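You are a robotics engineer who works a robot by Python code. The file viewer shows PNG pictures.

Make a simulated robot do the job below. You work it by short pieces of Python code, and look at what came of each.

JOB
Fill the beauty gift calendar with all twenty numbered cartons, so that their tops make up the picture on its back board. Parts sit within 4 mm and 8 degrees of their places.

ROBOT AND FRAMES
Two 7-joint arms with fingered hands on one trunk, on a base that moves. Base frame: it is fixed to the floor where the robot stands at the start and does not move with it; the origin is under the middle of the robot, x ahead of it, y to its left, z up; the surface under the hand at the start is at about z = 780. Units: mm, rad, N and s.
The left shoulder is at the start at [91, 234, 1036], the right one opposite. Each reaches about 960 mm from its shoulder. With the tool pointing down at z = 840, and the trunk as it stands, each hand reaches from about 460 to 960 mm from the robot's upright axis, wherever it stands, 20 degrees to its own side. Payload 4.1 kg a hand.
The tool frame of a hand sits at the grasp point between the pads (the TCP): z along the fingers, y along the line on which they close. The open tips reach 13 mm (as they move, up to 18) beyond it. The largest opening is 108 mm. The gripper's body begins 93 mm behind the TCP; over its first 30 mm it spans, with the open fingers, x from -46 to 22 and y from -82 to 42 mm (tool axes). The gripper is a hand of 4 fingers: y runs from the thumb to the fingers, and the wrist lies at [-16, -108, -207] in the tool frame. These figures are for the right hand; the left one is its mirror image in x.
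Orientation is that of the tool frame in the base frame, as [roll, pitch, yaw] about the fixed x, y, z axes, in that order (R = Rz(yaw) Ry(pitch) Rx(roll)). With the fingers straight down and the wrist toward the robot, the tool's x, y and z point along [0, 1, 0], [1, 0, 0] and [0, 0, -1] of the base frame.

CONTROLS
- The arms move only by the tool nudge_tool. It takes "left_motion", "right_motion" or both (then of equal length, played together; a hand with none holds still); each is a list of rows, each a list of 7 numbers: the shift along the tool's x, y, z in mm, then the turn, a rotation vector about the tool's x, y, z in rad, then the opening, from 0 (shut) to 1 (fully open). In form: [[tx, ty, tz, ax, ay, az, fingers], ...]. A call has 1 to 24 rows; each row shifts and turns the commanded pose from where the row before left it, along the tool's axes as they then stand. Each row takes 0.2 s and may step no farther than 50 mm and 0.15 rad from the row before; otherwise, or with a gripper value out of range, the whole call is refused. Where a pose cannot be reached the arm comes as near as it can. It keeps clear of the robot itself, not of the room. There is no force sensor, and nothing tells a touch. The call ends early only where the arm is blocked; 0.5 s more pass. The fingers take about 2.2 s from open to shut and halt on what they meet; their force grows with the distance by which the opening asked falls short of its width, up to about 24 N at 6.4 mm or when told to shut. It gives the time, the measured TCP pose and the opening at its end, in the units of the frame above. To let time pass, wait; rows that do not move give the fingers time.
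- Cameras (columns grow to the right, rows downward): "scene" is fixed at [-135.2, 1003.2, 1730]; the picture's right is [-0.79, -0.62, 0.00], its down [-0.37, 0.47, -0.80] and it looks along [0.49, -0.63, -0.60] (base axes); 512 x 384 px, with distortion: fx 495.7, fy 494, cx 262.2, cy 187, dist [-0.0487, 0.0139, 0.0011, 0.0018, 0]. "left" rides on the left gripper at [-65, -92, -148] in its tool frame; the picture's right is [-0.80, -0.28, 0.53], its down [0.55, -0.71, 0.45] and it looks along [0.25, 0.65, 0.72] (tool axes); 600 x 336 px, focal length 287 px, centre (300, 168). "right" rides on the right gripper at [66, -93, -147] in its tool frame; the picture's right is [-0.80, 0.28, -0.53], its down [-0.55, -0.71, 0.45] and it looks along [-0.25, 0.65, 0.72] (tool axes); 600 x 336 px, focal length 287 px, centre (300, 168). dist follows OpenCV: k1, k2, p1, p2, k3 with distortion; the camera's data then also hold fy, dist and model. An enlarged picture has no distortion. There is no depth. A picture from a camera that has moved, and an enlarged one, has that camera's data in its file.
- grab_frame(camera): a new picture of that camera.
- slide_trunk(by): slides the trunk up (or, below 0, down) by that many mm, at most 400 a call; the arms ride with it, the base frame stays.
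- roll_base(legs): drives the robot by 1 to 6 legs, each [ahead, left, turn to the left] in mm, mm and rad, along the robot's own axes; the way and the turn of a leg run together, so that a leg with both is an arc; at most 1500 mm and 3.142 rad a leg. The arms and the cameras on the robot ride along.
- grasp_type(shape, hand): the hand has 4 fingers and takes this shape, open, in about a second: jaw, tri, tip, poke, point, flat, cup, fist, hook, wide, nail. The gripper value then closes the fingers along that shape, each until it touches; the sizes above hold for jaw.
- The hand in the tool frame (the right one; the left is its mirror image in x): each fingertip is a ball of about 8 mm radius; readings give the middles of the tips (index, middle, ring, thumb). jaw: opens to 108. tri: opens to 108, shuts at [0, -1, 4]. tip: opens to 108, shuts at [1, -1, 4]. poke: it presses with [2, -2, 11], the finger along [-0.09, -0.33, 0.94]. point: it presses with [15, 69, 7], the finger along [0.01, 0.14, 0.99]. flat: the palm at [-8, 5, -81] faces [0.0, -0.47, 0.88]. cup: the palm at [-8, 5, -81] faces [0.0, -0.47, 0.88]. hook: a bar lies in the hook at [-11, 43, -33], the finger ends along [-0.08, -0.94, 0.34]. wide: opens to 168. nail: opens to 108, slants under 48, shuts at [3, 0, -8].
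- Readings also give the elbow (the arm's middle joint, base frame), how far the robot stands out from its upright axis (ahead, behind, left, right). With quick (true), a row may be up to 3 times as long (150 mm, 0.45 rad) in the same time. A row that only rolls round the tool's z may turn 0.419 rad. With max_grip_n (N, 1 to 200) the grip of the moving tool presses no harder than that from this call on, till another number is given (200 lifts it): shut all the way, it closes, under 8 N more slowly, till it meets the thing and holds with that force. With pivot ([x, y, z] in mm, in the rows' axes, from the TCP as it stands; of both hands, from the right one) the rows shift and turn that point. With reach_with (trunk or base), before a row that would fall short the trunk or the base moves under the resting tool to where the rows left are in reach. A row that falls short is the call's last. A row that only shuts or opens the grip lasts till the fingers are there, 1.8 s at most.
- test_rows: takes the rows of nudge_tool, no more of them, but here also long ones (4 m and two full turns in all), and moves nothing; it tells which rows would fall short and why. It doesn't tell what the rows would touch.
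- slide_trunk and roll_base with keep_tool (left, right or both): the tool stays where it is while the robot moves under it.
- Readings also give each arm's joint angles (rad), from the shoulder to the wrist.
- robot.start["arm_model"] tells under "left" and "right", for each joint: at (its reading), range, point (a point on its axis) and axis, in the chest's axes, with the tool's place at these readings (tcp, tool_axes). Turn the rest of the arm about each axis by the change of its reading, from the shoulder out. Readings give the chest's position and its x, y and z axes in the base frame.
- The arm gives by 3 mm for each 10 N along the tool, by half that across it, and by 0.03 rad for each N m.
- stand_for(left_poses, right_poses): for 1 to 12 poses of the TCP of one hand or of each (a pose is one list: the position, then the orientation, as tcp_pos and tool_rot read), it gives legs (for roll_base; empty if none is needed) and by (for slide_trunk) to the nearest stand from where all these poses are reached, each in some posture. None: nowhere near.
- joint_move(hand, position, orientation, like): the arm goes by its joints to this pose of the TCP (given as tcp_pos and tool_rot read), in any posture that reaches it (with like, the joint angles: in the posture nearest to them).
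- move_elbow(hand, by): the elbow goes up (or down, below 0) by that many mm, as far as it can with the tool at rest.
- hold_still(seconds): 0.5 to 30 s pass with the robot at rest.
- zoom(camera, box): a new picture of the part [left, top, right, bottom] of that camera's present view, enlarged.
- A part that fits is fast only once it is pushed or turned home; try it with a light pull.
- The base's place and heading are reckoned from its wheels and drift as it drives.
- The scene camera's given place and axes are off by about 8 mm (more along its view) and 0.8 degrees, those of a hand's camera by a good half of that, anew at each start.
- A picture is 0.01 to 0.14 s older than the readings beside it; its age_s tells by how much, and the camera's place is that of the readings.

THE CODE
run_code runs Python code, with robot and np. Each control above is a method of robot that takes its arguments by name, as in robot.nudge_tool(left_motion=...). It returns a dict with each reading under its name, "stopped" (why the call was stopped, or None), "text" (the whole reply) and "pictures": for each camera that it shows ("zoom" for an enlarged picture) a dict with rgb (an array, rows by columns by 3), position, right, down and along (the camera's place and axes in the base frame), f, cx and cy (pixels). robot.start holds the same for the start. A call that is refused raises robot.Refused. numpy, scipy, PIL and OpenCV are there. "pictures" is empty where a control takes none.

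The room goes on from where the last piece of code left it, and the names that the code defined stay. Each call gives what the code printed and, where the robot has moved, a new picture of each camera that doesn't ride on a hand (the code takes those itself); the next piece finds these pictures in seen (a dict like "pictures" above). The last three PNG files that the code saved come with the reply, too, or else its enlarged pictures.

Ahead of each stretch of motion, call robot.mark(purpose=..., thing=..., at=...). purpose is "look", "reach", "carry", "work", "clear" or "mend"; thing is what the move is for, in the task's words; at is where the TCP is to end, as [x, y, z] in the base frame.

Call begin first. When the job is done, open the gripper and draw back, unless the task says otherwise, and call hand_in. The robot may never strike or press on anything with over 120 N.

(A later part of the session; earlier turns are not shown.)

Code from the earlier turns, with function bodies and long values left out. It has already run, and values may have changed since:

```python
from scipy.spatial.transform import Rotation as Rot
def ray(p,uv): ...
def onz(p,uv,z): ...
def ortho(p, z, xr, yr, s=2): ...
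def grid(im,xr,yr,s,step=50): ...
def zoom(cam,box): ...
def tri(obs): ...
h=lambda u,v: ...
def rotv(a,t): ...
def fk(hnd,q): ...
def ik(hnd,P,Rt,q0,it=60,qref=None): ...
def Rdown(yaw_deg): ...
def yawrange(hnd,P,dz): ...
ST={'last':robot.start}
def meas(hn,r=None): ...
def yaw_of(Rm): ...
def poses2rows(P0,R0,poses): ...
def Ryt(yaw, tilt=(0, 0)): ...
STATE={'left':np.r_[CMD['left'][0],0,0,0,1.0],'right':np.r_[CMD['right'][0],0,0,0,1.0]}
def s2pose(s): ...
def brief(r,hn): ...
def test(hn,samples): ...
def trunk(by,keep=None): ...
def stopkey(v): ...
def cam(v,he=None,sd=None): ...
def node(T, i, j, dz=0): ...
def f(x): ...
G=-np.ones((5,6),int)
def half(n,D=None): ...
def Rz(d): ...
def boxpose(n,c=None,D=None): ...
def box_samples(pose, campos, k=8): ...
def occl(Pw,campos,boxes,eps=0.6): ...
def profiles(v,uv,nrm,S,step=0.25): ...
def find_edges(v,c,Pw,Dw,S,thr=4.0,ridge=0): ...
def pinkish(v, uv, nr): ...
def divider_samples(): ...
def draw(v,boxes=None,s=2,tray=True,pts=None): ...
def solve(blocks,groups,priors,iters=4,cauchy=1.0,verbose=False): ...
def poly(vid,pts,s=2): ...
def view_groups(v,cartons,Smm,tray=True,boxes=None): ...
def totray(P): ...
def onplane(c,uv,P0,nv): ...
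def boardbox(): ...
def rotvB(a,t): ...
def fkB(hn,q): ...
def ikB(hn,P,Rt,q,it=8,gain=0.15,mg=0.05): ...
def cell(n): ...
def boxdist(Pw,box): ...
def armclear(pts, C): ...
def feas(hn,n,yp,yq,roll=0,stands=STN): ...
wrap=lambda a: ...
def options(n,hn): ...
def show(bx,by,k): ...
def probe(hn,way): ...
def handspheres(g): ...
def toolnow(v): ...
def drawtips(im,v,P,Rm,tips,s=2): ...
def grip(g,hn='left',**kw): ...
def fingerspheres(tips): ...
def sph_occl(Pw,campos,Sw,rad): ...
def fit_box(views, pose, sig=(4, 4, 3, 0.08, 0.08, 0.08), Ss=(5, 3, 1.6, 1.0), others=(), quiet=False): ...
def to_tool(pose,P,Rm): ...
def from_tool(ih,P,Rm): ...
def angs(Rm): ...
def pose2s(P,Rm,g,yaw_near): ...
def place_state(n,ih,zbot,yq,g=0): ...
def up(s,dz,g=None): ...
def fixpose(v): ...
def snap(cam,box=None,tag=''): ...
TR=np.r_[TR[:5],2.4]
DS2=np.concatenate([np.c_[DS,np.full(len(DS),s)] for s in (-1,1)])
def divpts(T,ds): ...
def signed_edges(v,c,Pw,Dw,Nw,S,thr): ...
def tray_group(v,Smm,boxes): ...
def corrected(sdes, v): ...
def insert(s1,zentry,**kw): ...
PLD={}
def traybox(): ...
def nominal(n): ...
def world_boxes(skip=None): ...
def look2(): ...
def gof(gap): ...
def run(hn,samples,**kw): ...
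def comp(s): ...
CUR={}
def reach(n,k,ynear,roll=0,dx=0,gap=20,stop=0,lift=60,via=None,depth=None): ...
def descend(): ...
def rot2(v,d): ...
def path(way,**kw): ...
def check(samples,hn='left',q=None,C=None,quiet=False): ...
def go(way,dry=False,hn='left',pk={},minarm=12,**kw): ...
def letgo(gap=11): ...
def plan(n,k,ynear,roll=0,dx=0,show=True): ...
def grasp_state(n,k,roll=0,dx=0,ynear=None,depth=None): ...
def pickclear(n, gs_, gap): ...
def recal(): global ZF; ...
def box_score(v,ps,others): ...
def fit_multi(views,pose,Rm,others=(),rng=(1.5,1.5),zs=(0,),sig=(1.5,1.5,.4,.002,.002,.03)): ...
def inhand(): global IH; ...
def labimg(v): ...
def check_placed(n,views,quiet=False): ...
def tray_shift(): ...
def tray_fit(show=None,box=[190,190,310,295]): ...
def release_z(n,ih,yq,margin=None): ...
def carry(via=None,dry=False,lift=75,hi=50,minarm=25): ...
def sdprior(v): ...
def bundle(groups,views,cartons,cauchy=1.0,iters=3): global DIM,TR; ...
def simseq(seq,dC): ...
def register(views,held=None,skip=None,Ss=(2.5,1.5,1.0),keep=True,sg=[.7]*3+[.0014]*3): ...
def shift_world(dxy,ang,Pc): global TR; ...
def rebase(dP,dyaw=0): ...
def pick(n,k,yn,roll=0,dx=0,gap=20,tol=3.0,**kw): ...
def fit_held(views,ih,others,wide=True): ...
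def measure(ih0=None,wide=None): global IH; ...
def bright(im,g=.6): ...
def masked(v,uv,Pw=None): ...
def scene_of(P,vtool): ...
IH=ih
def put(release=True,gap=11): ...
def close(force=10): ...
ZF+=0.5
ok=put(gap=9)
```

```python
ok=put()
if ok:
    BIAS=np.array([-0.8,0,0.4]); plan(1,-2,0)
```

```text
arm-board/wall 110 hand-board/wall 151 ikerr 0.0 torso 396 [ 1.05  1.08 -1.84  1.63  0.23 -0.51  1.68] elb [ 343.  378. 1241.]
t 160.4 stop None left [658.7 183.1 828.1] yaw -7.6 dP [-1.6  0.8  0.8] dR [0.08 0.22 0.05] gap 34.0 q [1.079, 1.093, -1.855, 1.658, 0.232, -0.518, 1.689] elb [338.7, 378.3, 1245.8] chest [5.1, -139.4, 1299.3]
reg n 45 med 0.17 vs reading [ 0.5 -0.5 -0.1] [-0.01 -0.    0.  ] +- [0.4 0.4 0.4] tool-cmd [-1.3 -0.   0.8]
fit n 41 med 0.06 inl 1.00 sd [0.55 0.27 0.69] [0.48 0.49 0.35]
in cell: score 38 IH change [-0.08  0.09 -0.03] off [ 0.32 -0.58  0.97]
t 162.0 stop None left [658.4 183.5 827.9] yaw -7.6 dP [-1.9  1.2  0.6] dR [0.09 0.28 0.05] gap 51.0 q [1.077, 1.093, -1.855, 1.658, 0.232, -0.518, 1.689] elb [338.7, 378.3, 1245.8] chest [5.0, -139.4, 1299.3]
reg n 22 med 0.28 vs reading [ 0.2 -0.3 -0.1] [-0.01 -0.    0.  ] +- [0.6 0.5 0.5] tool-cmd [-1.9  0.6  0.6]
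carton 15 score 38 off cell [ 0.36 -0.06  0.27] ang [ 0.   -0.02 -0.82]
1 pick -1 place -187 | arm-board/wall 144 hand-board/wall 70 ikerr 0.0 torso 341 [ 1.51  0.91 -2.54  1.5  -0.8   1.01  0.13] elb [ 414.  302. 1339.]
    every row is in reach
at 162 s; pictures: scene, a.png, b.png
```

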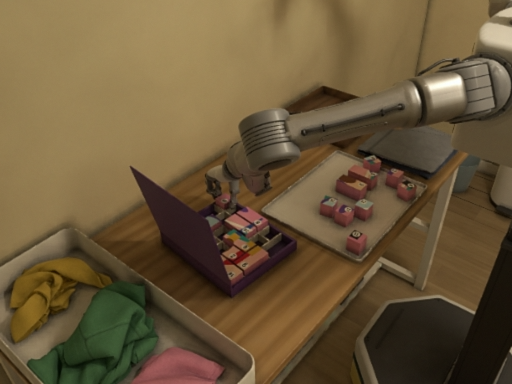

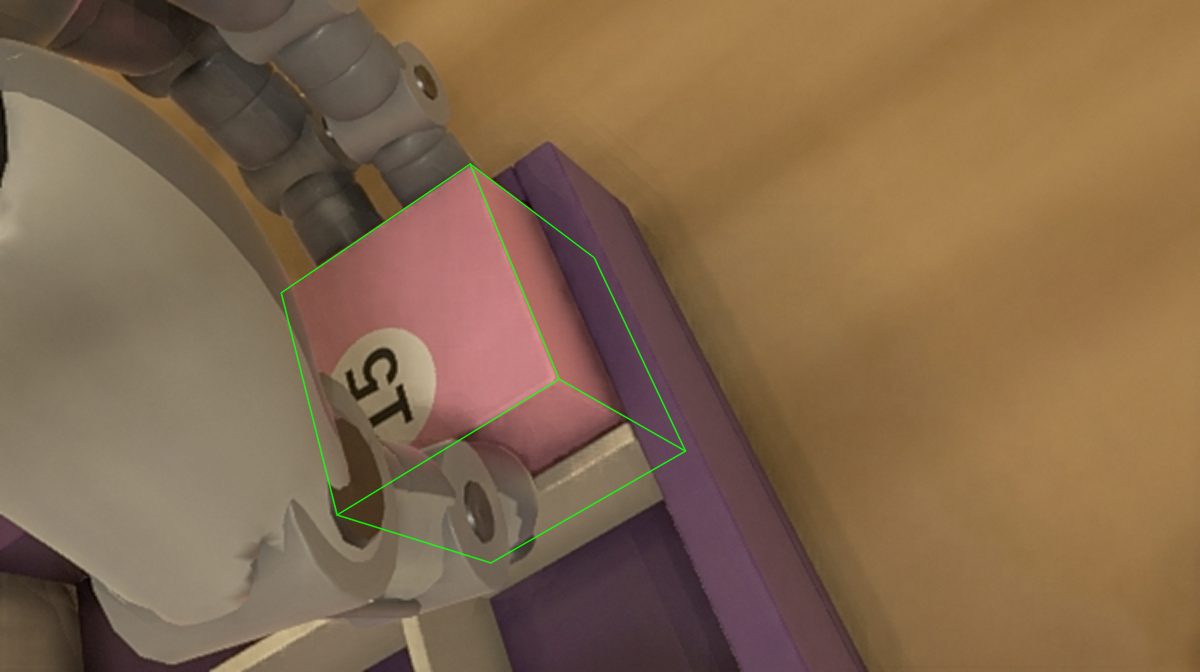

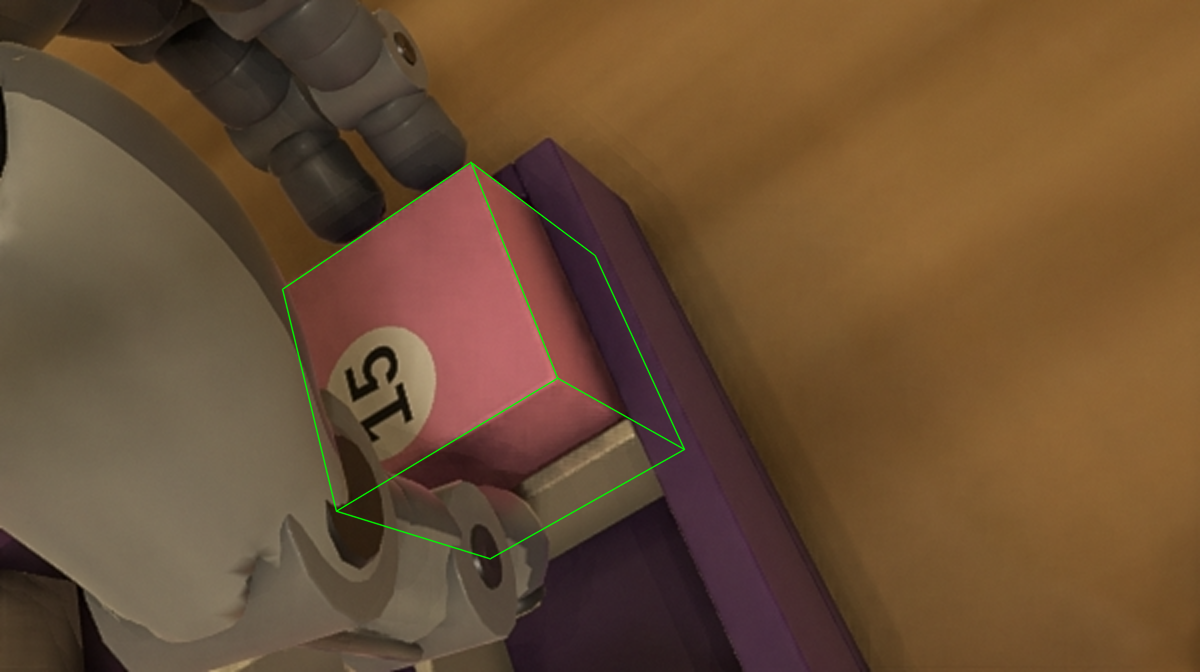

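```python
def simpath(sm,q=None):
    q=np.array([ST['last']['left_joint angles']]) if q is None else q; C=np.array([ST['last']['chest position']]); Q=[];E=[]
    for s in sm:
        P,Rm,g=s2pose(s); q,e,pts=ikB('left',P[None]-C,Rm[None],q,6,gain=0.0,mg=0.0); Q.append(q[0]);E.append(e[0])
    return np.array(Q),max(E)
def mids(A,B):
    # candidate middle points: the turn runs ahead of or behind the travel
    out=[[]]
    for f in (.25,.75):
        m=(A+B)/2; m[3]=A[3]+(B[3]-A[3])*f; l=(rot2(A[4:6],-A[3])+rot2(B[4:6],-B[3]))/2; m[4:6]=rot2(l,m[3]); out.append([m])
    return out
def bestvia(pre,A,B,post,pk):
    res=[]
    for via in mids(A.copy(),B.copy()):
        sm=path([STATE['left']]+pre+[A]+via+[B]+post,**pk); Q,e=simpath(sm); check(sm,quiet=True)
        m6=-Q[:,5].max(); res.append((min(m6,.33)-(e>1.5)-(ST['chk'][0]<25)-.02*len(via),via,round(m6,2),round(e,1),round(ST['chk'][0]),Q[-1].round(1)))
    i=int(np.argmax([r[0] for r in res])); print('paths',[r[2:5] for r in res],'take',i,res[i][5]); return res[i][1]
_carry=carry
def carry(dry=False,lift=75,hi=50,minarm=25):
    hv=comp(place_state(CUR['n'],IH,TR[4]+6,CUR['yq']))
    via=bestvia([],up(STATE['left'],lift),up(hv,hi),[hv],dict(v0=8,acc=9,v1=4,blend=26))
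    _carry(via=via,dry=dry,lift=lift,hi=hi,minarm=minarm)
def pick(n,k,yn,roll=0,dx=0,gap=20,tol=3.0,**kw):
    gs_,w=grasp_state(n,k,roll,dx,yn); print('near:',pickclear(n,gs_,w+gap)); gs_[6]=gof(w+gap); s0=STATE['left']
    via=bestvia([],up(s0,max(60,895-s0[2])),comp(up(gs_,75)),[comp(gs_)],dict(v0=10,acc=10,v1=6,blend=35))
    reach(n,k,yn,roll=roll,dx=dx,gap=gap,via=via,**kw)
    P,Rm=toolnow(CUR['v'][1]); e=P-CUR['gs'][:3]
    if np.linalg.norm(e[:2])>tol+1.5 or abs(e[2])>2.2: raise RuntimeError('grasp off')
    close()
    g=ST['last']['left_finger_gap']
    if abs(g-CUR['w']+3)>5: raise RuntimeError('gap')
pick(1,-2,0,dx=-0.5); carry(dry=True)
```

```text
near: {}
paths [(np.float64(0.51), np.float64(0.0), 116), (np.float64(0.51), np.float64(0.0), 116), (np.float64(0.51), np.float64(0.0), 116)] take 0 [ 1.3  0.  -1.9  0.9  0.8 -0.8  1.7]
arm-board/wall 116 hand-board/wall 69 ikerr 0.0 torso 341 [ 1.3   0.02 -1.86  0.87  0.82 -0.84  1.65] elb [ 436.   -4. 1175.]
t 166.4 stop None left [ 736.8 -260.5  819.9] yaw -0.4 dP [-0.7  2.  -1.4] dR [0.23 0.2  0.16] gap 58.6 q [1.295, 0.035, -1.847, 0.904, 0.787, -0.864, 1.669] elb [436.9, 7.0, 1177.6] chest [5.9, -142.3, 1302.3]
reg n 122 med 0.14 vs reading [ 0.8 -0.1  0.3] [-0.01 -0.01 -0.  ] +- [0.4 0.4 0.4] tool-cmd [ 0.4  1.9 -1.3]
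grasp error (tool) [1.9 1.2 1.7] world [ 1.2  1.9 -1.7]
t 168.1 stop None left [ 736.7 -260.6  819.8] yaw -0.4 dP [-0.8  1.9 -1.5] dR [0.23 0.2  0.16] gap 35.0 q [1.295, 0.035, -1.847, 0.904, 0.787, -0.864, 1.667] elb [436.9, 7.0, 1177.6] chest [5.9, -142.2, 1302.3]
tips [[-9.6, 23.9, 4.6], [8.7, 24.4, 4.3], [1.5, -27.0, 2.7]]
nothing to register; tool-cmd [-0.4  1.9 -1.6]
fit n 108 med 0.07 inl 0.99 sd [0.2  0.1  0.34] [0.21 0.22 0.18]
score 89 moved [ 0.7 -0.2 -0.4] ang [0.1 0.4 0.3] IH [-1.2 -0.6 16.8]
paths [(np.float64(-1.09), np.float64(0.0), 168), (np.float64(-1.09), np.float64(0.0), 168), (np.float64(-1.09), np.float64(0.0), 141)] take 0 [ 1.6  0.9 -2.6  1.5 -0.8  1.   0.1]
arm-board/wall 168 hand-board/wall 74 ikerr 0.0 torso 343 [ 1.56  0.93 -2.55  1.53 -0.8   1.03  0.13] elb [ 412.  302. 1358.]
30 every row is in reach
at 168 s; pictures: scene, a.png, c.png
```

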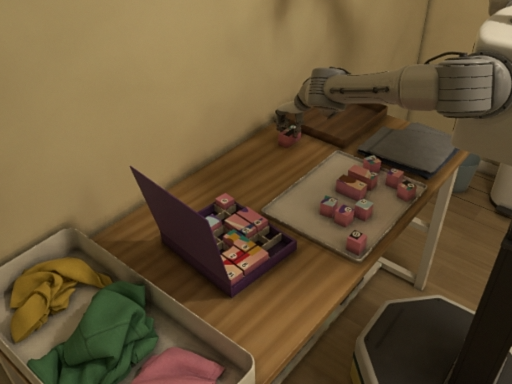

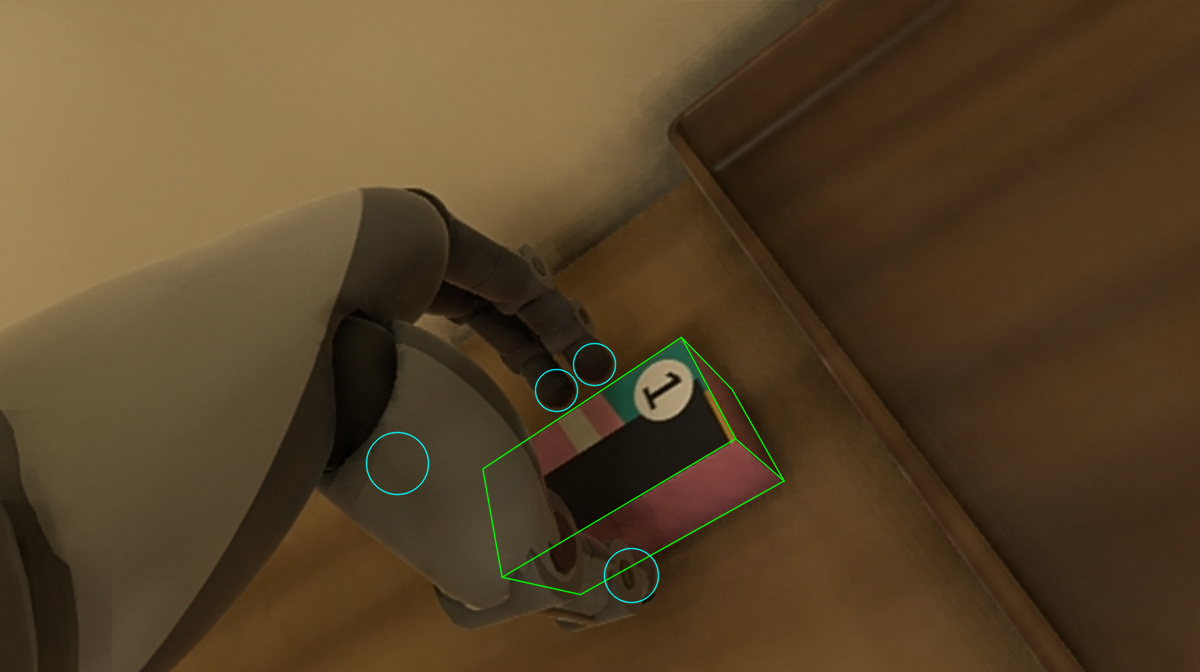

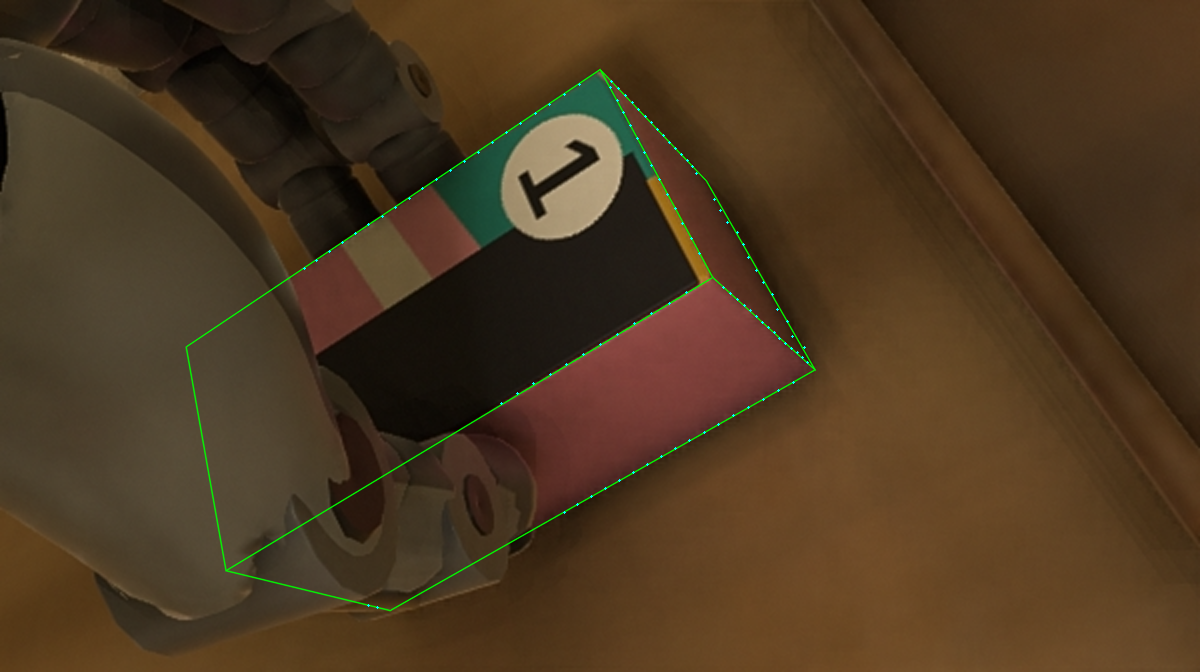

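```python
def simseq(seq,q,s0,verbose=True,C=None):
    bad=0; C=np.array([ST['last']['chest position']]) if C is None else C
    for (n,k,yn,roll) in seq:
        gs_,w=grasp_state(n,k,roll,0,yn); ih=to_tool(boxpose(n),*s2pose(gs_)[:2]); pl=place_state(n,ih,ZF+8,TR[2]+90*k); pl[6]=gof(w); gs_[6]=gof(w+20)
        q=check(path([s0,up(s0,60),up(gs_,75),gs_],blend=20),q=q,C=C,quiet=True); c1=ST['chk']; q1=q[0].round(1)
        q=check(path([gs_,up(gs_,75),up(pl,75),pl],blend=20),q=q,C=C,quiet=True); c2=ST['chk']; s0=pl
        if verbose: print(n,'%.0f>%.0f'%(gs_[3],pl[3]),'pick arm %.0f ik %.1f'%(c1[0],c1[2]),q1,'| place arm %.0f hand %.0f ik %.1f'%c2,q[0].round(1))
    return q
hv=comp(place_state(1,IH,TR[4]+6,CUR['yq'])); s0=STATE['left']
Q,e=simpath(path([s0,up(s0,75),up(hv,50),hv])); print(Q[::3].round(1))
seq=[(3,-2,-91,-8),(14,-2,-81,0),(17,1,-182,0),(5,-1,-1,0),(12,1,-91,0),(18,1,-118,0),(13,1,-88,0),(4,-2,-106,0),(11,0,-180,0)]
simseq(seq,Q[-1:],hv)
print('unflipped'); q=np.array([[0.94,1.13,-1.46,1.87,1.7,-1.54,-2.37]]); simseq(seq,q,hv);
for off in ([120,60,0],[100,120,0],[-100,-60,0],[0,0,80],[-120,-120,0]):
  for f in (.2,.35,.5):
    A=up(s0,75);B=up(hv,50); m=(A+B)/2; m[:3]+=off; m[3]=A[3]+(B[3]-A[3])*f
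    Q,e=simpath(path([s0,A,m,B,hv],blend=60)); print(off,f,round(-Q[:,5].max(),2),round(e,1),end=' | ')
  print()
```

```text
[[ 1.3  0.  -1.8  0.9  0.8 -0.9  1.7]
 [ 1.4  0.3 -1.8  1.3  0.7 -0.9  1.6]
 [ 1.4  0.6 -1.9  1.6  0.6 -0.6  1.4]
 [ 1.5  0.7 -2.1  1.7  0.6 -0.2  1. ]
 [ 1.6  0.7 -2.4  1.7  0.6  0.3  0.8]
 [ 1.7  0.8 -2.6  1.6  0.3  0.6  0.7]
 [ 1.7  0.8 -2.6  1.5 -0.1  0.9  0.6]
 [ 1.6  0.9 -2.6  1.5 -0.4  1.   0.4]
 [ 1.7  1.  -2.6  1.6 -0.7  1.1  0.2]
 [ 1.6  0.9 -2.6  1.5 -0.8  1.   0.1]]
3 -91>-187 pick arm 189 ik 0.0 [ 1.4  0.7 -2.2  1.9 -0.1 -0.   1.3] | place arm 77 hand 18 ik 0.0 [ 1.4  0.8 -2.5  0.9 -0.7  1.3 -0.1]
14 -81>-187 pick arm 80 ik 0.0 [ 1.2  1.  -2.2  2.  -0.2 -0.2  1.2] | place arm 123 hand 63 ik 0.0 [ 1.3  0.8 -2.5  0.8 -0.6  1.4 -0.2]
17 -182>83 pick arm 126 ik 0.0 [ 1.5  0.6 -2.4  1.7 -0.8  0.8  0.7] | place arm 163 hand 153 ik 0.0 [ 1.1  0.9 -1.7  1.7  0.9 -1.6  2.7]
5 -1>-97 pick arm 166 ik 0.0 [ 1.2  0.3 -2.1  2.1  0.3 -1.6  2.4] | place arm 24 hand 59 ik 0.0 [ 1.1  0.8 -2.1  0.4 -0.1  1.3  0.9]
12 -91>83 pick arm 27 ik 0.0 [ 1.3  0.8 -2.4  2.1 -0.7 -0.3  1.7] | place arm 135 hand 18 ik 0.0 [ 1.3  1.1 -2.1  1.7  1.  -1.2  2.7]
18 -118>83 pick arm 138 ik 0.0 [ 1.5  0.3 -2.2  1.5 -0.3  0.3  1.5] | place arm 135 hand 18 ik 0.0 [ 1.4  0.9 -2.2  1.4  1.2 -1.1  2.6]
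13 -89>83 pick arm 138 ik 0.0 [ 1.5  0.2 -2.3  2.  -0.3 -0.5  1.9] | place arm 209 hand 108 ik 0.0 [ 1.4  0.9 -2.1  1.7  1.1 -1.3  2.8]
4 -106>-187 pick arm 214 ik 0.0 [ 1.5  0.2 -2.4  2.  -0.5 -0.4  1.8] | place arm 147 hand 108 ik 0.0 [ 1.3  1.  -2.2  1.3 -1.   1.3  0.1]
11 -180>-7 pick arm 150 ik 0.0 [ 1.3  0.8 -2.3  1.9 -1.2  0.8  0.9] | place arm 145 hand 173 ik 0.0 [ 0.9  1.4 -2.   2.1 -0.3 -0.7  2. ]
unflipped
3 -91>-187 pick arm 132 ik 0.0 [ 0.8  0.8 -1.5  2.1  1.1 -0.7 -0.1] | place arm 77 hand 18 ik 0.0 [ 1.   1.  -1.5  1.3  1.7 -1.6 -2.7]
14 -81>-187 pick arm 80 ik 0.0 [ 0.7  1.1 -1.5  2.2  0.8 -0.6  0. ] | place arm 123 hand 63 ik 0.0 [ 1.1  0.9 -1.6  1.2  1.8 -1.6 -2.8]
17 -182>83 pick arm 125 ik 0.0 [ 1.1  0.8 -1.6  2.1  1.7 -1.3 -1.8] | place arm 124 hand 153 ik 0.0 [ 0.7  0.7 -1.1  1.6  0.5 -1.9  2.4]
5 -1>-97 pick arm 127 ik 0.0 [ 0.9  0.3 -1.8  2.1  0.1 -1.7  2. ] | place arm 24 hand 59 ik 0.0 [ 1.2  0.7 -2.6  0.6  0.4  1.3  0.7]
12 -91>83 pick arm 27 ik 0.0 [ 1.1  0.9 -2.2  2.2 -0.1 -0.4  0.9] | place arm 106 hand 18 ik 0.0 [ 0.9  1.1 -1.5  1.7  0.8 -1.5  2.5]
18 -118>83 pick arm 110 ik 0.0 [ 1.6  0.2 -2.3  1.7  0.5  0.1  0.8] | place arm 128 hand 18 ik 0.0 [ 1.   0.9 -1.5  1.4  0.8 -1.4  2.3]
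13 -89>83 pick arm 129 ik 0.0 [ 1.2  0.4 -2.1  2.1  0.2 -0.6  1.1] | place arm 124 hand 108 ik 0.0 [ 0.9  0.9 -1.4  1.7  0.8 -1.7  2.5]
4 -106>-187 pick arm 126 ik 0.0 [ 1.2  0.4 -2.2  2.2  0.1 -0.5  0.9] | place arm 164 hand 108 ik 0.0 [ 1.5  0.9 -2.5  1.3 -0.7  1.1  0. ]
11 -180>-7 pick arm 168 ik 0.0 [ 1.5  0.7 -2.6  2.  -1.   0.6  0.8] | place arm 148 hand 173 ik 0.0 [ 0.7  1.4 -1.7  2.1 -0.1 -0.7  1.8]
[120, 60, 0] 0.2 -1.1 0.0 | [120, 60, 0] 0.35 -1.11 0.0 | [120, 60, 0] 0.5 -1.14 0.0 | 
[100, 120, 0] 0.2 -1.1 0.0 | [100, 120, 0] 0.35 -1.11 0.0 | [100, 120, 0] 0.5 -1.14 0.0 | 
[-100, -60, 0] 0.2 -1.07 0.0 | [-100, -60, 0] 0.35 -1.07 0.0 | [-100, -60, 0] 0.5 -1.07 0.0 | 
[0, 0, 80] 0.2 -1.09 0.0 | [0, 0, 80] 0.35 -1.09 0.0 | [0, 0, 80] 0.5 -1.09 0.0 | 
[-120, -120, 0] 0.2 -1.07 0.0 | [-120, -120, 0] 0.35 -1.07 0.0 | [-120, -120, 0] 0.5 -1.07 0.0 |
at 168 s; pictures: none, as the robot has not moved
```

```python
def bestvia(pre,A,B,post,pk):
    res=[]
    for via in mids(A.copy(),B.copy()):
        sm=path([STATE['left']]+pre+[A]+via+[B]+post,**pk); Q,e=simpath(sm); check(sm,quiet=True)
        if e<1.5 and ST['chk'][0]>=25 and test('left',sm)['text'].startswith('every'): return via
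    return []
BIAS=np.array([-0.9,0.6,0.5])
carry()
```

```text
arm-board/wall 168 hand-board/wall 74 ikerr 0.0 torso 343 [ 1.56  0.93 -2.55  1.53 -0.8   1.03  0.13] elb [ 413.  302. 1358.]
t 175.9 stop None left [429.5 234.  859.8] yaw 173.3 dP [-2.6  0.7  1.1] dR [0.32 0.53 0.44] gap 34.3 q [1.388, 1.065, -2.185, 1.536, -1.073, 1.236, 0.307] elb [374.3, 352.3, 1319.8] chest [5.8, -139.3, 1298.0]
reg n 301 med 0.30 vs reading [ 0.1 -1.1 -0.3] [ 0.01  0.01 -0.02] +- [0.2 0.1 0.3] tool-cmd [-2.3 -0.7  0.6]
fit n 108 med 0.07 inl 0.98 sd [0.26 0.08 0.43] [0.21 0.23 0.2 ]
best start (0, 0) score 99
frac 0.93 IH change [ 0.28 -0.12  0.42] [0.41 1.55 0.59] | off cell [-1.31 -1.71 32.23] ang [-1.3   0.29 -0.15] zrel 788.6
at 176 s; pictures: scene, a.png, b.png
```

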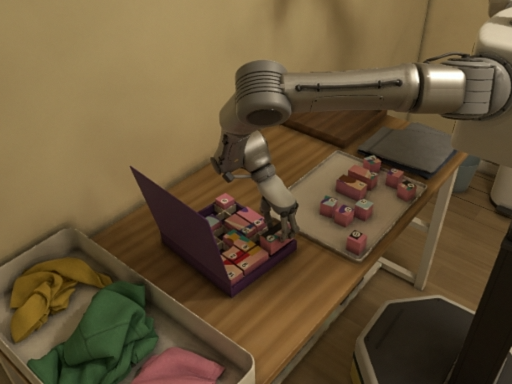

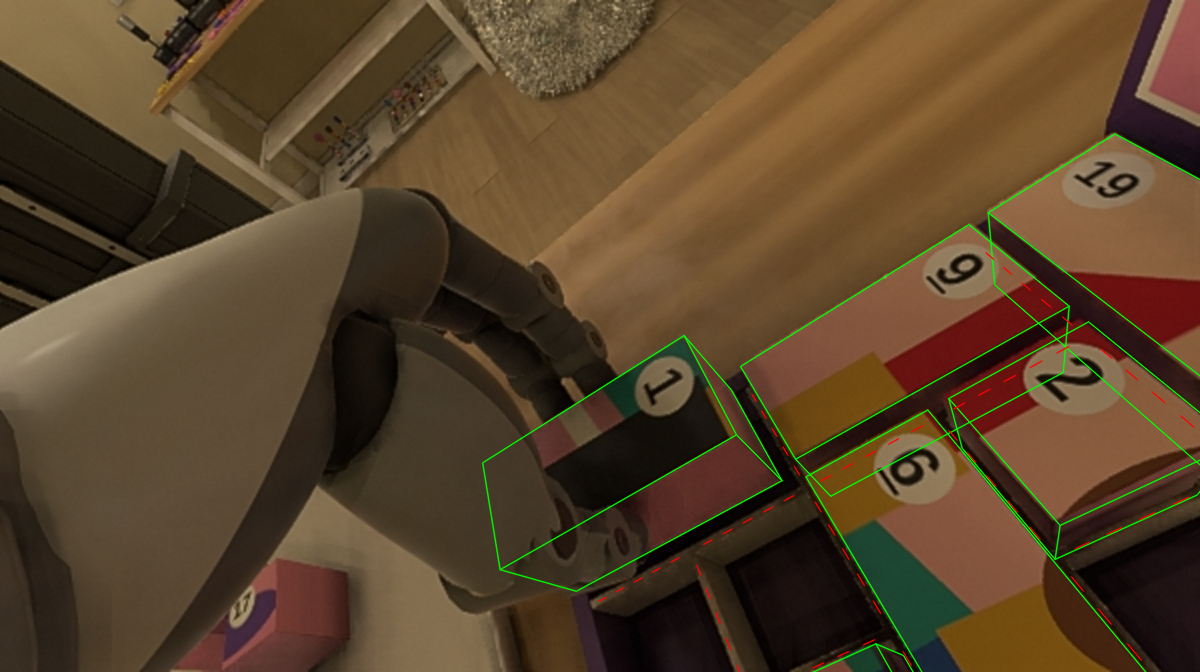

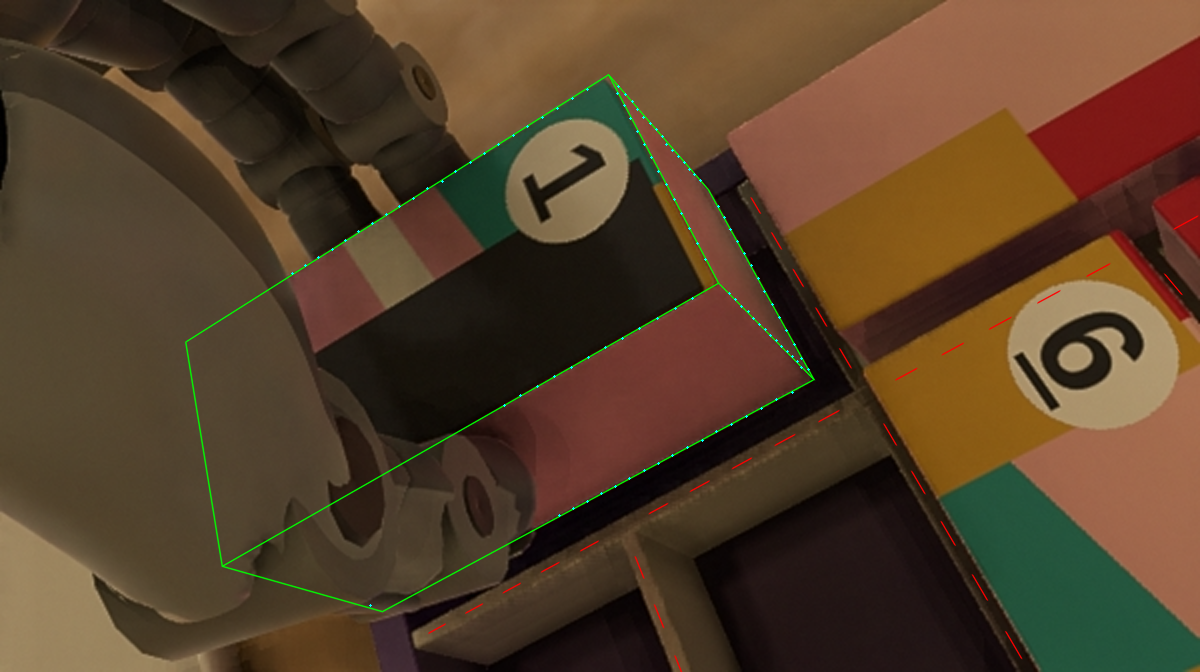

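```python
ok=put()
if ok:
    plan(3,-2,-91,-8);plan(14,-2,-81);plan(11,0,-180);plan(11,-2,0);plan(4,-2,-106);plan(5,1,-181);plan(5,-2,-91)
    for (n,k,yn,roll) in [(3,-2,-91,-8),(14,-2,-81,0),(5,1,-181,0),(4,-2,-106,0),(13,1,-88,0),(18,1,-118,0)]:
        gs_,w=grasp_state(n,k,roll,0,yn); print(n,pickclear(n,gs_,w+14))
```

```text
arm-board/wall 150 hand-board/wall 132 ikerr 0.0 torso 399 [ 1.33  1.   -2.19  1.45 -1.08  1.2   0.29] elb [ 388.  340. 1295.]
t 177.8 stop None left [431.4 235.  829.7] yaw 173.3 dP [-2.1  0.5  2.6] dR [0.15 0.11 0.22] gap 34.5 q [1.335, 1.014, -2.183, 1.475, -1.091, 1.201, 0.314] elb [382.7, 342.8, 1298.0] chest [5.9, -139.3, 1298.0]
reg n 81 med 0.51 vs reading [-0.1 -0.8 -0.1] [ 0.01 -0.01  0.02] +- [0.3 0.2 0.4] tool-cmd [-2.  -0.3  2.1]
fit n 61 med 0.04 inl 0.98 sd [0.54 0.2  0.67] [0.43 0.43 0.3 ]
in cell: score 54 IH change [-0.01 -0.03 -0.15] off [0.5  0.48 2.19]
t 179.4 stop None left [431.4 234.9 830. ] yaw 173.3 dP [-2.1  0.4  2.9] dR [ 0.14 -0.    0.22] gap 50.1 q [1.335, 1.014, -2.183, 1.477, -1.091, 1.201, 0.314] elb [382.7, 342.8, 1298.0] chest [5.7, -139.4, 1298.0]
reg n 70 med 1.09 vs reading [-0.6 -0.1  0.7] [-0.   -0.    0.01] +- [0.3 0.3 0.5] tool-cmd [-2.5  0.3  3.1]
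carton 1 score 49 off cell [-1.28  0.77  0.65] ang [ 0.02  0.06 -0.77]
3 pick -91 place -187 | arm-board/wall 77 hand-board/wall 18 ikerr 0.0 torso 288 [ 1.24  0.94 -2.1   0.89 -1.11  1.45 -0.03] elb [ 393.  328. 1259.]
    every row is in reach
14 pick -81 place -187 | arm-board/wall 123 hand-board/wall 63 ikerr 0.0 torso 262 [ 1.21  0.82 -2.    0.74 -1.03  1.55 -0.11] elb [ 412.  293. 1235.]
    every row is in reach
11 pick -180 place -7 | arm-board/wall 143 hand-board/wall 145 ikerr 0.0 torso 198 [ 1.02  1.36 -2.08  2.07 -0.28 -0.69  2.08] elb [ 261.  440. 1287.]
    every row is in reach
11 pick -0 place -187 | arm-board/wall 117 hand-board/wall 135 ikerr 164.3 torso 56 [ 1.14  0.99 -1.78  1.33 -1.25  1.45  0.33] elb [ 376.  345. 1246.]
    left hand would fall short: row 8, 9, 10, 11, 12, 13 (row 8: joint 3, 4 at its end (1 is at the shoulder); short by 11.0 mm and 0.14 rad; another posture of the arm reaches the last pose; with reach_with the ro
4 pick -106 place -187 | arm-board/wall 129 hand-board/wall 108 ikerr 0.0 torso 141 [ 1.22  1.02 -1.96  1.27 -1.15  1.39  0.2 ] elb [ 377.  350. 1269.]
    every row is in reach
5 pick -181 place 83 | arm-board/wall 176 hand-board/wall 75 ikerr 0.0 torso 325 [ 1.53  0.7  -2.42  1.51  1.33 -1.    2.75] elb [ 452.  231. 1321.]
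    every row is in reach
5 pick -91 place -187 | arm-board/wall 52 hand-board/wall 88 ikerr 41.3 torso 258 [ 1.24  0.54 -2.43  0.33 -0.55  1.66 -0.3 ] elb [ 441.  205. 1196.]
    left hand would fall short: row 13 (row 13: joint 3 at its end (1 is at the shoulder); short by 59.0 mm and 0.0 rad; the last pose is in reach with the trunk moved by -50.0 mm; with reach_with the robot looks f
3 {5: -1.2}
14 {}
5 {}
4 {}
13 {}
18 {}
at 179 s; pictures: scene, a.png, b.png
```

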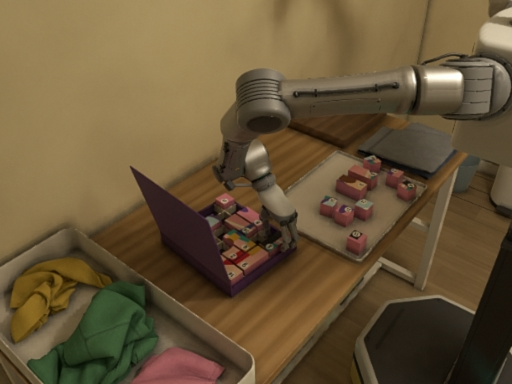

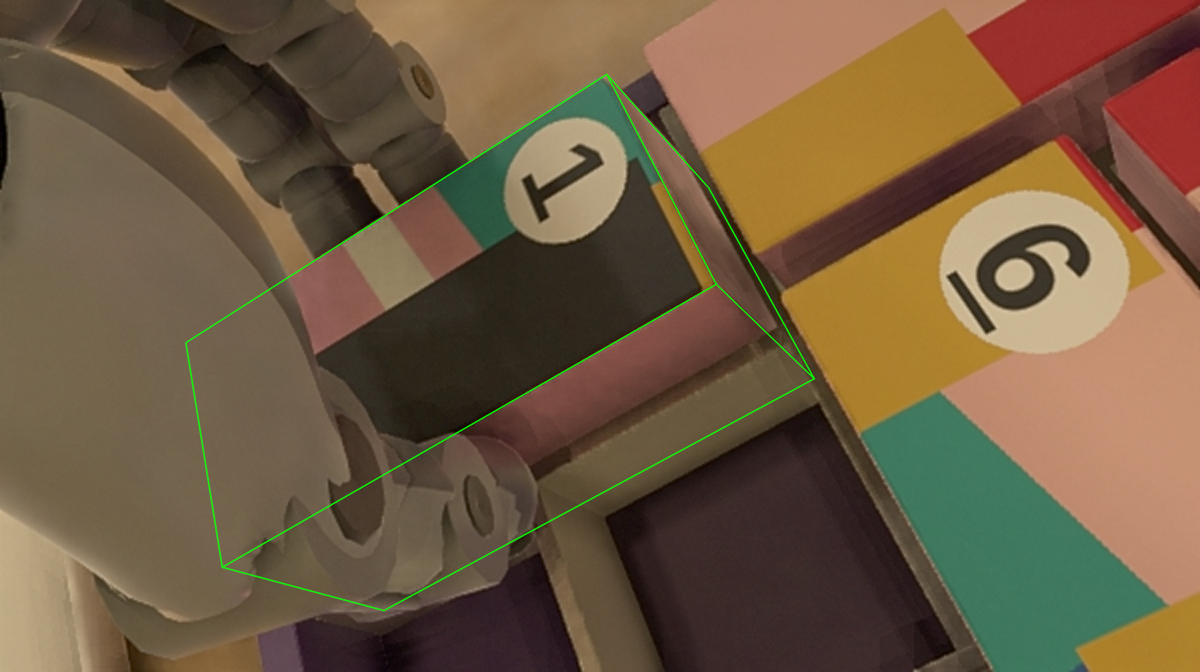

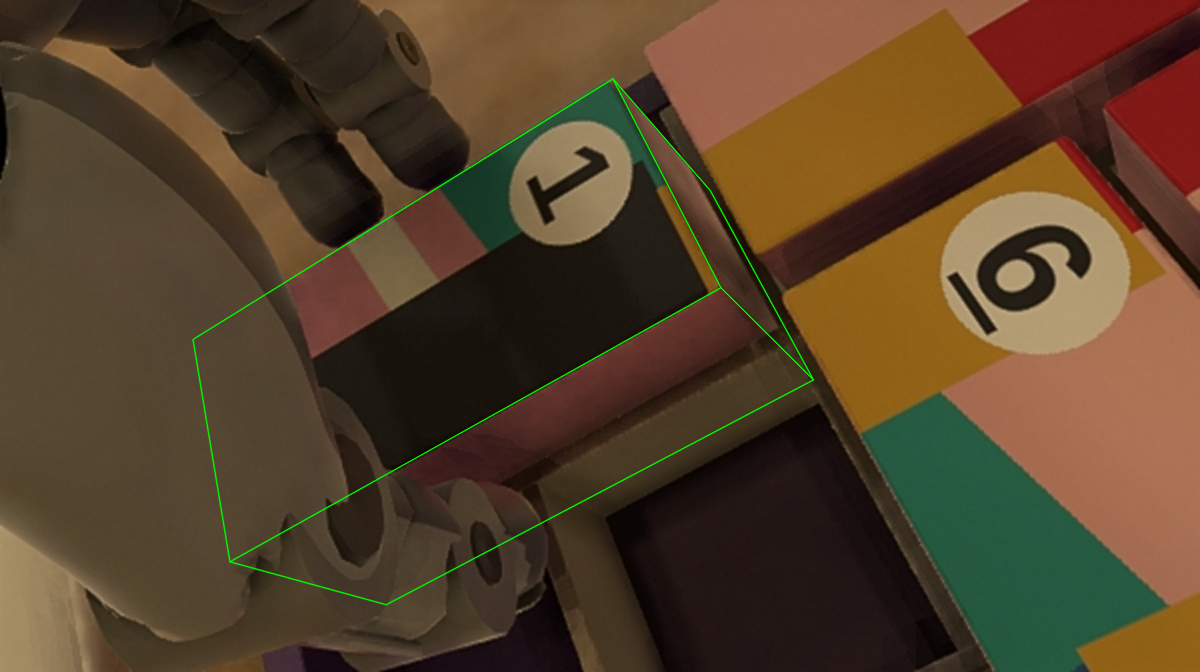

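```python
def sdprior(v):
    if 'rP' not in v: return np.zeros(6)
    return np.r_[(v['rP']-v['tP'])*.65+[.4,-.65,-.1],Rot.from_matrix(v['rR']@v['tR'].T).as_rotvec()*.35]
DS2all=DS2.copy()
def update_div():
    global DS2
    keep=[]
    for d in DS2all:
        if d[3]: cells=[G[int(d[1]),int(d[0])-1],G[int(d[1]),int(d[0])]]
        else: cells=[G[int(d[1])-1,int(d[0])],G[int(d[1]),int(d[0])]]
        keep.append(any(c not in PLD for c in cells))
    DS2=DS2all[np.array(keep)] if any(keep) else DS2all
_reg=register
def register(views,**kw):
    update_div(); _reg(views,**kw)
BIAS=np.array([-1.3,0.2,0.8])
pick(14,-2,-81,dx=-0.5,gap=18); carry()
```

```text
near: {}
arm-board/wall 154 hand-board/wall 134 ikerr 0.0 torso 262 [ 1.25  0.99 -2.21  1.94 -0.69 -0.08  1.73] elb [ 382.  344. 1270.]
t 183.8 stop None left [408.    1.5 827.5] yaw -80.5 dP [-2.  -0.2  2.6] dR [0.26 0.39 0.25] gap 56.9 q [1.278, 0.991, -2.241, 1.97, -0.651, -0.108, 1.702] elb [381.9, 341.9, 1275.6] chest [5.2, -139.3, 1296.6]
reg n 500 med 0.21 vs reading [-0.2  0.4 -0.6] [ 0.    0.   -0.02] +- [0.2 0.3 0.2] tool-cmd [-1.4 -0.5  1.8]
grasp error (tool) [-0.2  0.7 -1. ] world [-0.1 -0.7  1. ]
t 185.5 stop None left [408.2   1.7 827.8] yaw -80.5 dP [-1.8 -0.   2.9] dR [0.28 0.28 0.25] gap 35.8 q [1.278, 0.993, -2.241, 1.972, -0.651, -0.11, 1.702] elb [380.0, 341.4, 1277.3] chest [5.2, -139.3, 1296.6]
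tips [[-9.8, 24.1, 5.0], [8.9, 24.8, 4.0], [1.8, -27.3, 2.6]]
reg n 339 med 0.18 vs reading [-0.2  0.4 -0.6] [ 0.01  0.01 -0.01] +- [0.2 0.3 0.3] tool-cmd [-1.2 -0.3  2.2]
fit n 81 med 0.10 inl 1.00 sd [0.18 0.24 0.41] [0.29 0.23 0.28]
score 60 moved [ 0.4 -1.  -0.4] ang [ 0.4 -0.4  0.4] IH [ 1.4 -0.3 20.1]
arm-board/wall 130 hand-board/wall 70 ikerr 0.0 torso 263 [ 1.29  0.85 -2.09  0.82 -0.97  1.54 -0.09] elb [ 416.  296. 1263.]
t 190.0 stop None left [577.4 289.3 862.1] yaw 173.1 dP [-0.8  1.5  0.3] dR [0.07 0.3  0.13] gap 34.6 q [1.306, 0.869, -2.082, 0.852, -0.984, 1.539, -0.073] elb [414.1, 301.2, 1268.9] chest [5.3, -139.9, 1296.6]
reg n 170 med 0.28 vs reading [-0.6  0.3  0.3] [-0.    0.01 -0.02] +- [0.2 0.1 0.4] tool-cmd [-1.1  1.5  0.5]
fit n 80 med 0.06 inl 0.99 sd [0.33 0.14 0.55] [0.23 0.38 0.27]
best start (0, 0) score 73
frac 0.89 IH change [-0.04 -0.32  0.02] [0.61 0.68 0.85] | off cell [ 0.29  1.35 32.19] ang [-0.69 -0.22 -0.71] zrel 804.2
at 190 s; pictures: scene, c.png, a.png, b.png
```

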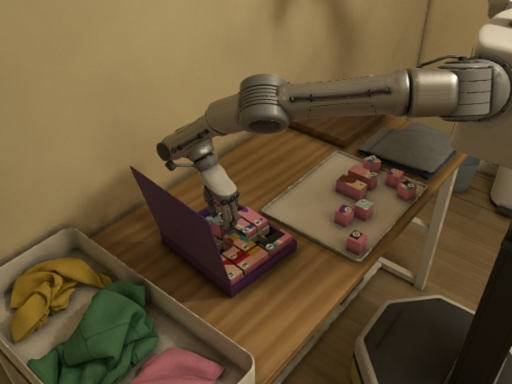

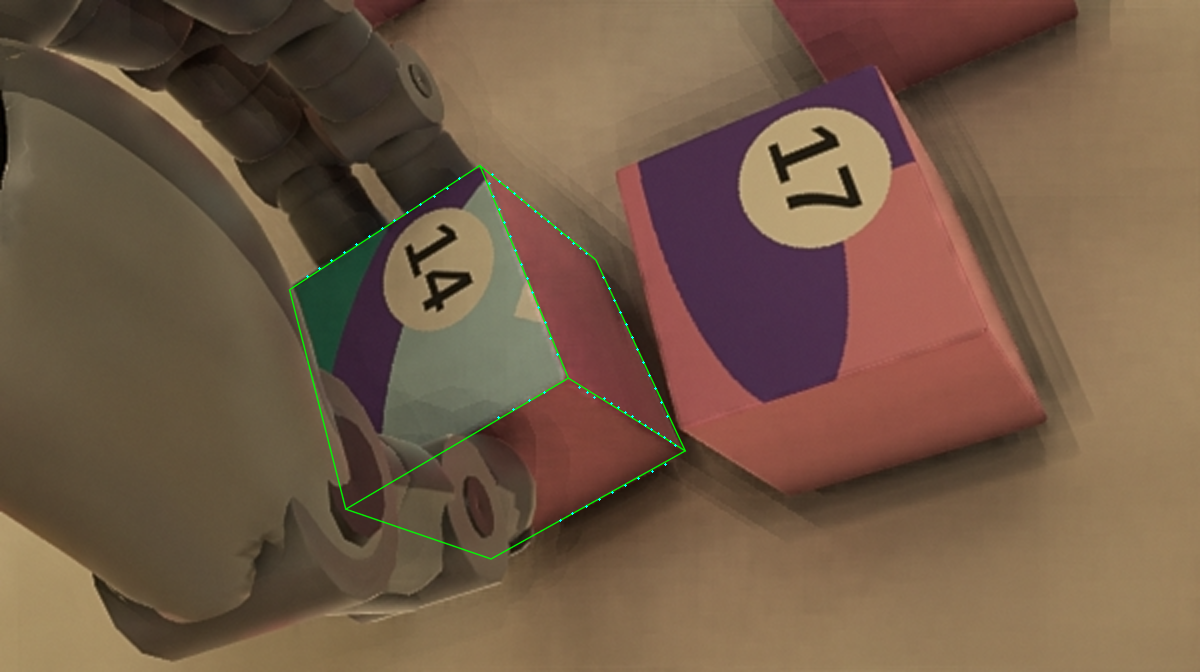

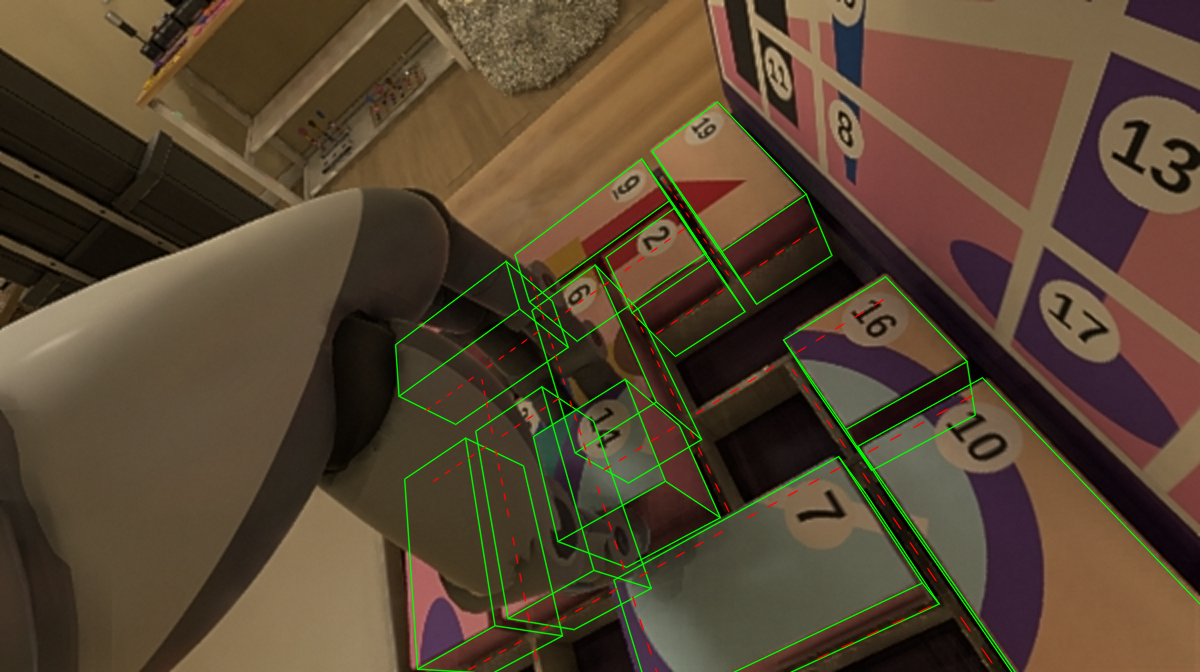

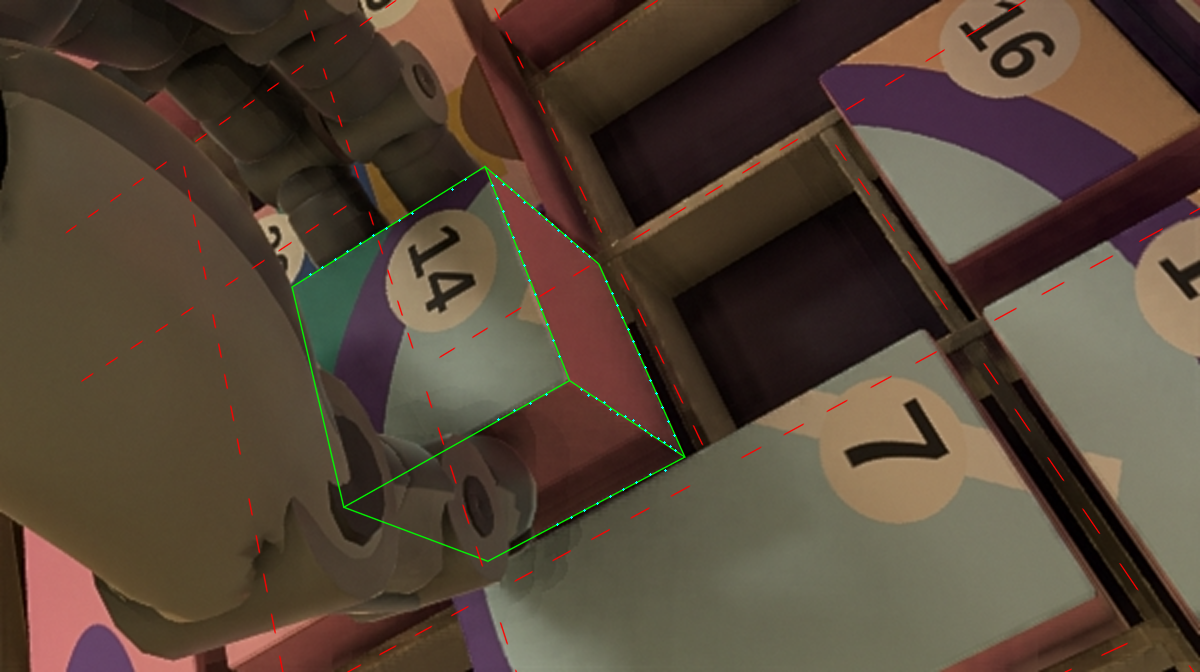

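```python
ok=put(gap=9)
if ok: plan(5,1,-181); plan(17,1,-182)
```

```text
arm-board/wall 129 hand-board/wall 68 ikerr 0.0 torso 454 [ 1.26  0.82 -2.09  0.77 -0.97  1.54 -0.09] elb [ 417.  289. 1248.]
t 191.3 stop None left [576.3 288.3 847.7] yaw 173.5 dP [-1.6  2.1  1.8] dR [ 0.09  0.17 -0.18] gap 34.6 q [1.283, 0.843, -2.082, 0.817, -0.983, 1.531, -0.068] elb [413.9, 294.4, 1253.0] chest [5.4, -140.0, 1296.6]
reg n 105 med 0.31 vs reading [ 0.3 -0.1 -0.2] [-0.01 -0.    0.  ] +- [0.2 0.2 0.4] tool-cmd [-0.6  1.2  1.9]
fit n 53 med 0.04 inl 0.98 sd [0.54 0.21 0.71] [0.34 0.5  0.31]
in cell: score 46 IH change [ 0.04 -0.02  0.04] off [ 0.53 -0.22 17.63]
t 192.7 stop None left [576.3 288.8 847.5] yaw 173.5 dP [-1.6  2.6  1.6] dR [ 0.09  0.17 -0.18] gap 47.8 q [1.281, 0.843, -2.082, 0.817, -0.983, 1.531, -0.068] elb [412.1, 295.8, 1254.1] chest [5.3, -140.0, 1296.6]
reg n 93 med 0.36 vs reading [ 0.3 -0.2 -0.1] [-0.01 -0.    0.01] +- [0.3 0.2 0.4] tool-cmd [-0.6  1.6  1.8]
carton 14 score 40 off cell [ 0.18 -1.5   0.17] ang [-0.01  0.02 -0.09]
5 pick -181 place 83 | arm-board/wall 136 hand-board/wall 75 ikerr 0.0 torso 325 [ 1.54  0.69 -2.45  1.51  1.35 -0.97  2.75] elb [ 454.  224. 1324.]
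    every row is in reach
17 pick -182 place 83 | arm-board/wall 136 hand-board/wall 81 ikerr 0.0 torso 274 [ 1.49  0.75 -2.27  1.74  1.2  -1.19  2.93] elb [ 446.  244. 1315.]
    every row is in reach
at 193 s; pictures: scene, a.png, b.png
```

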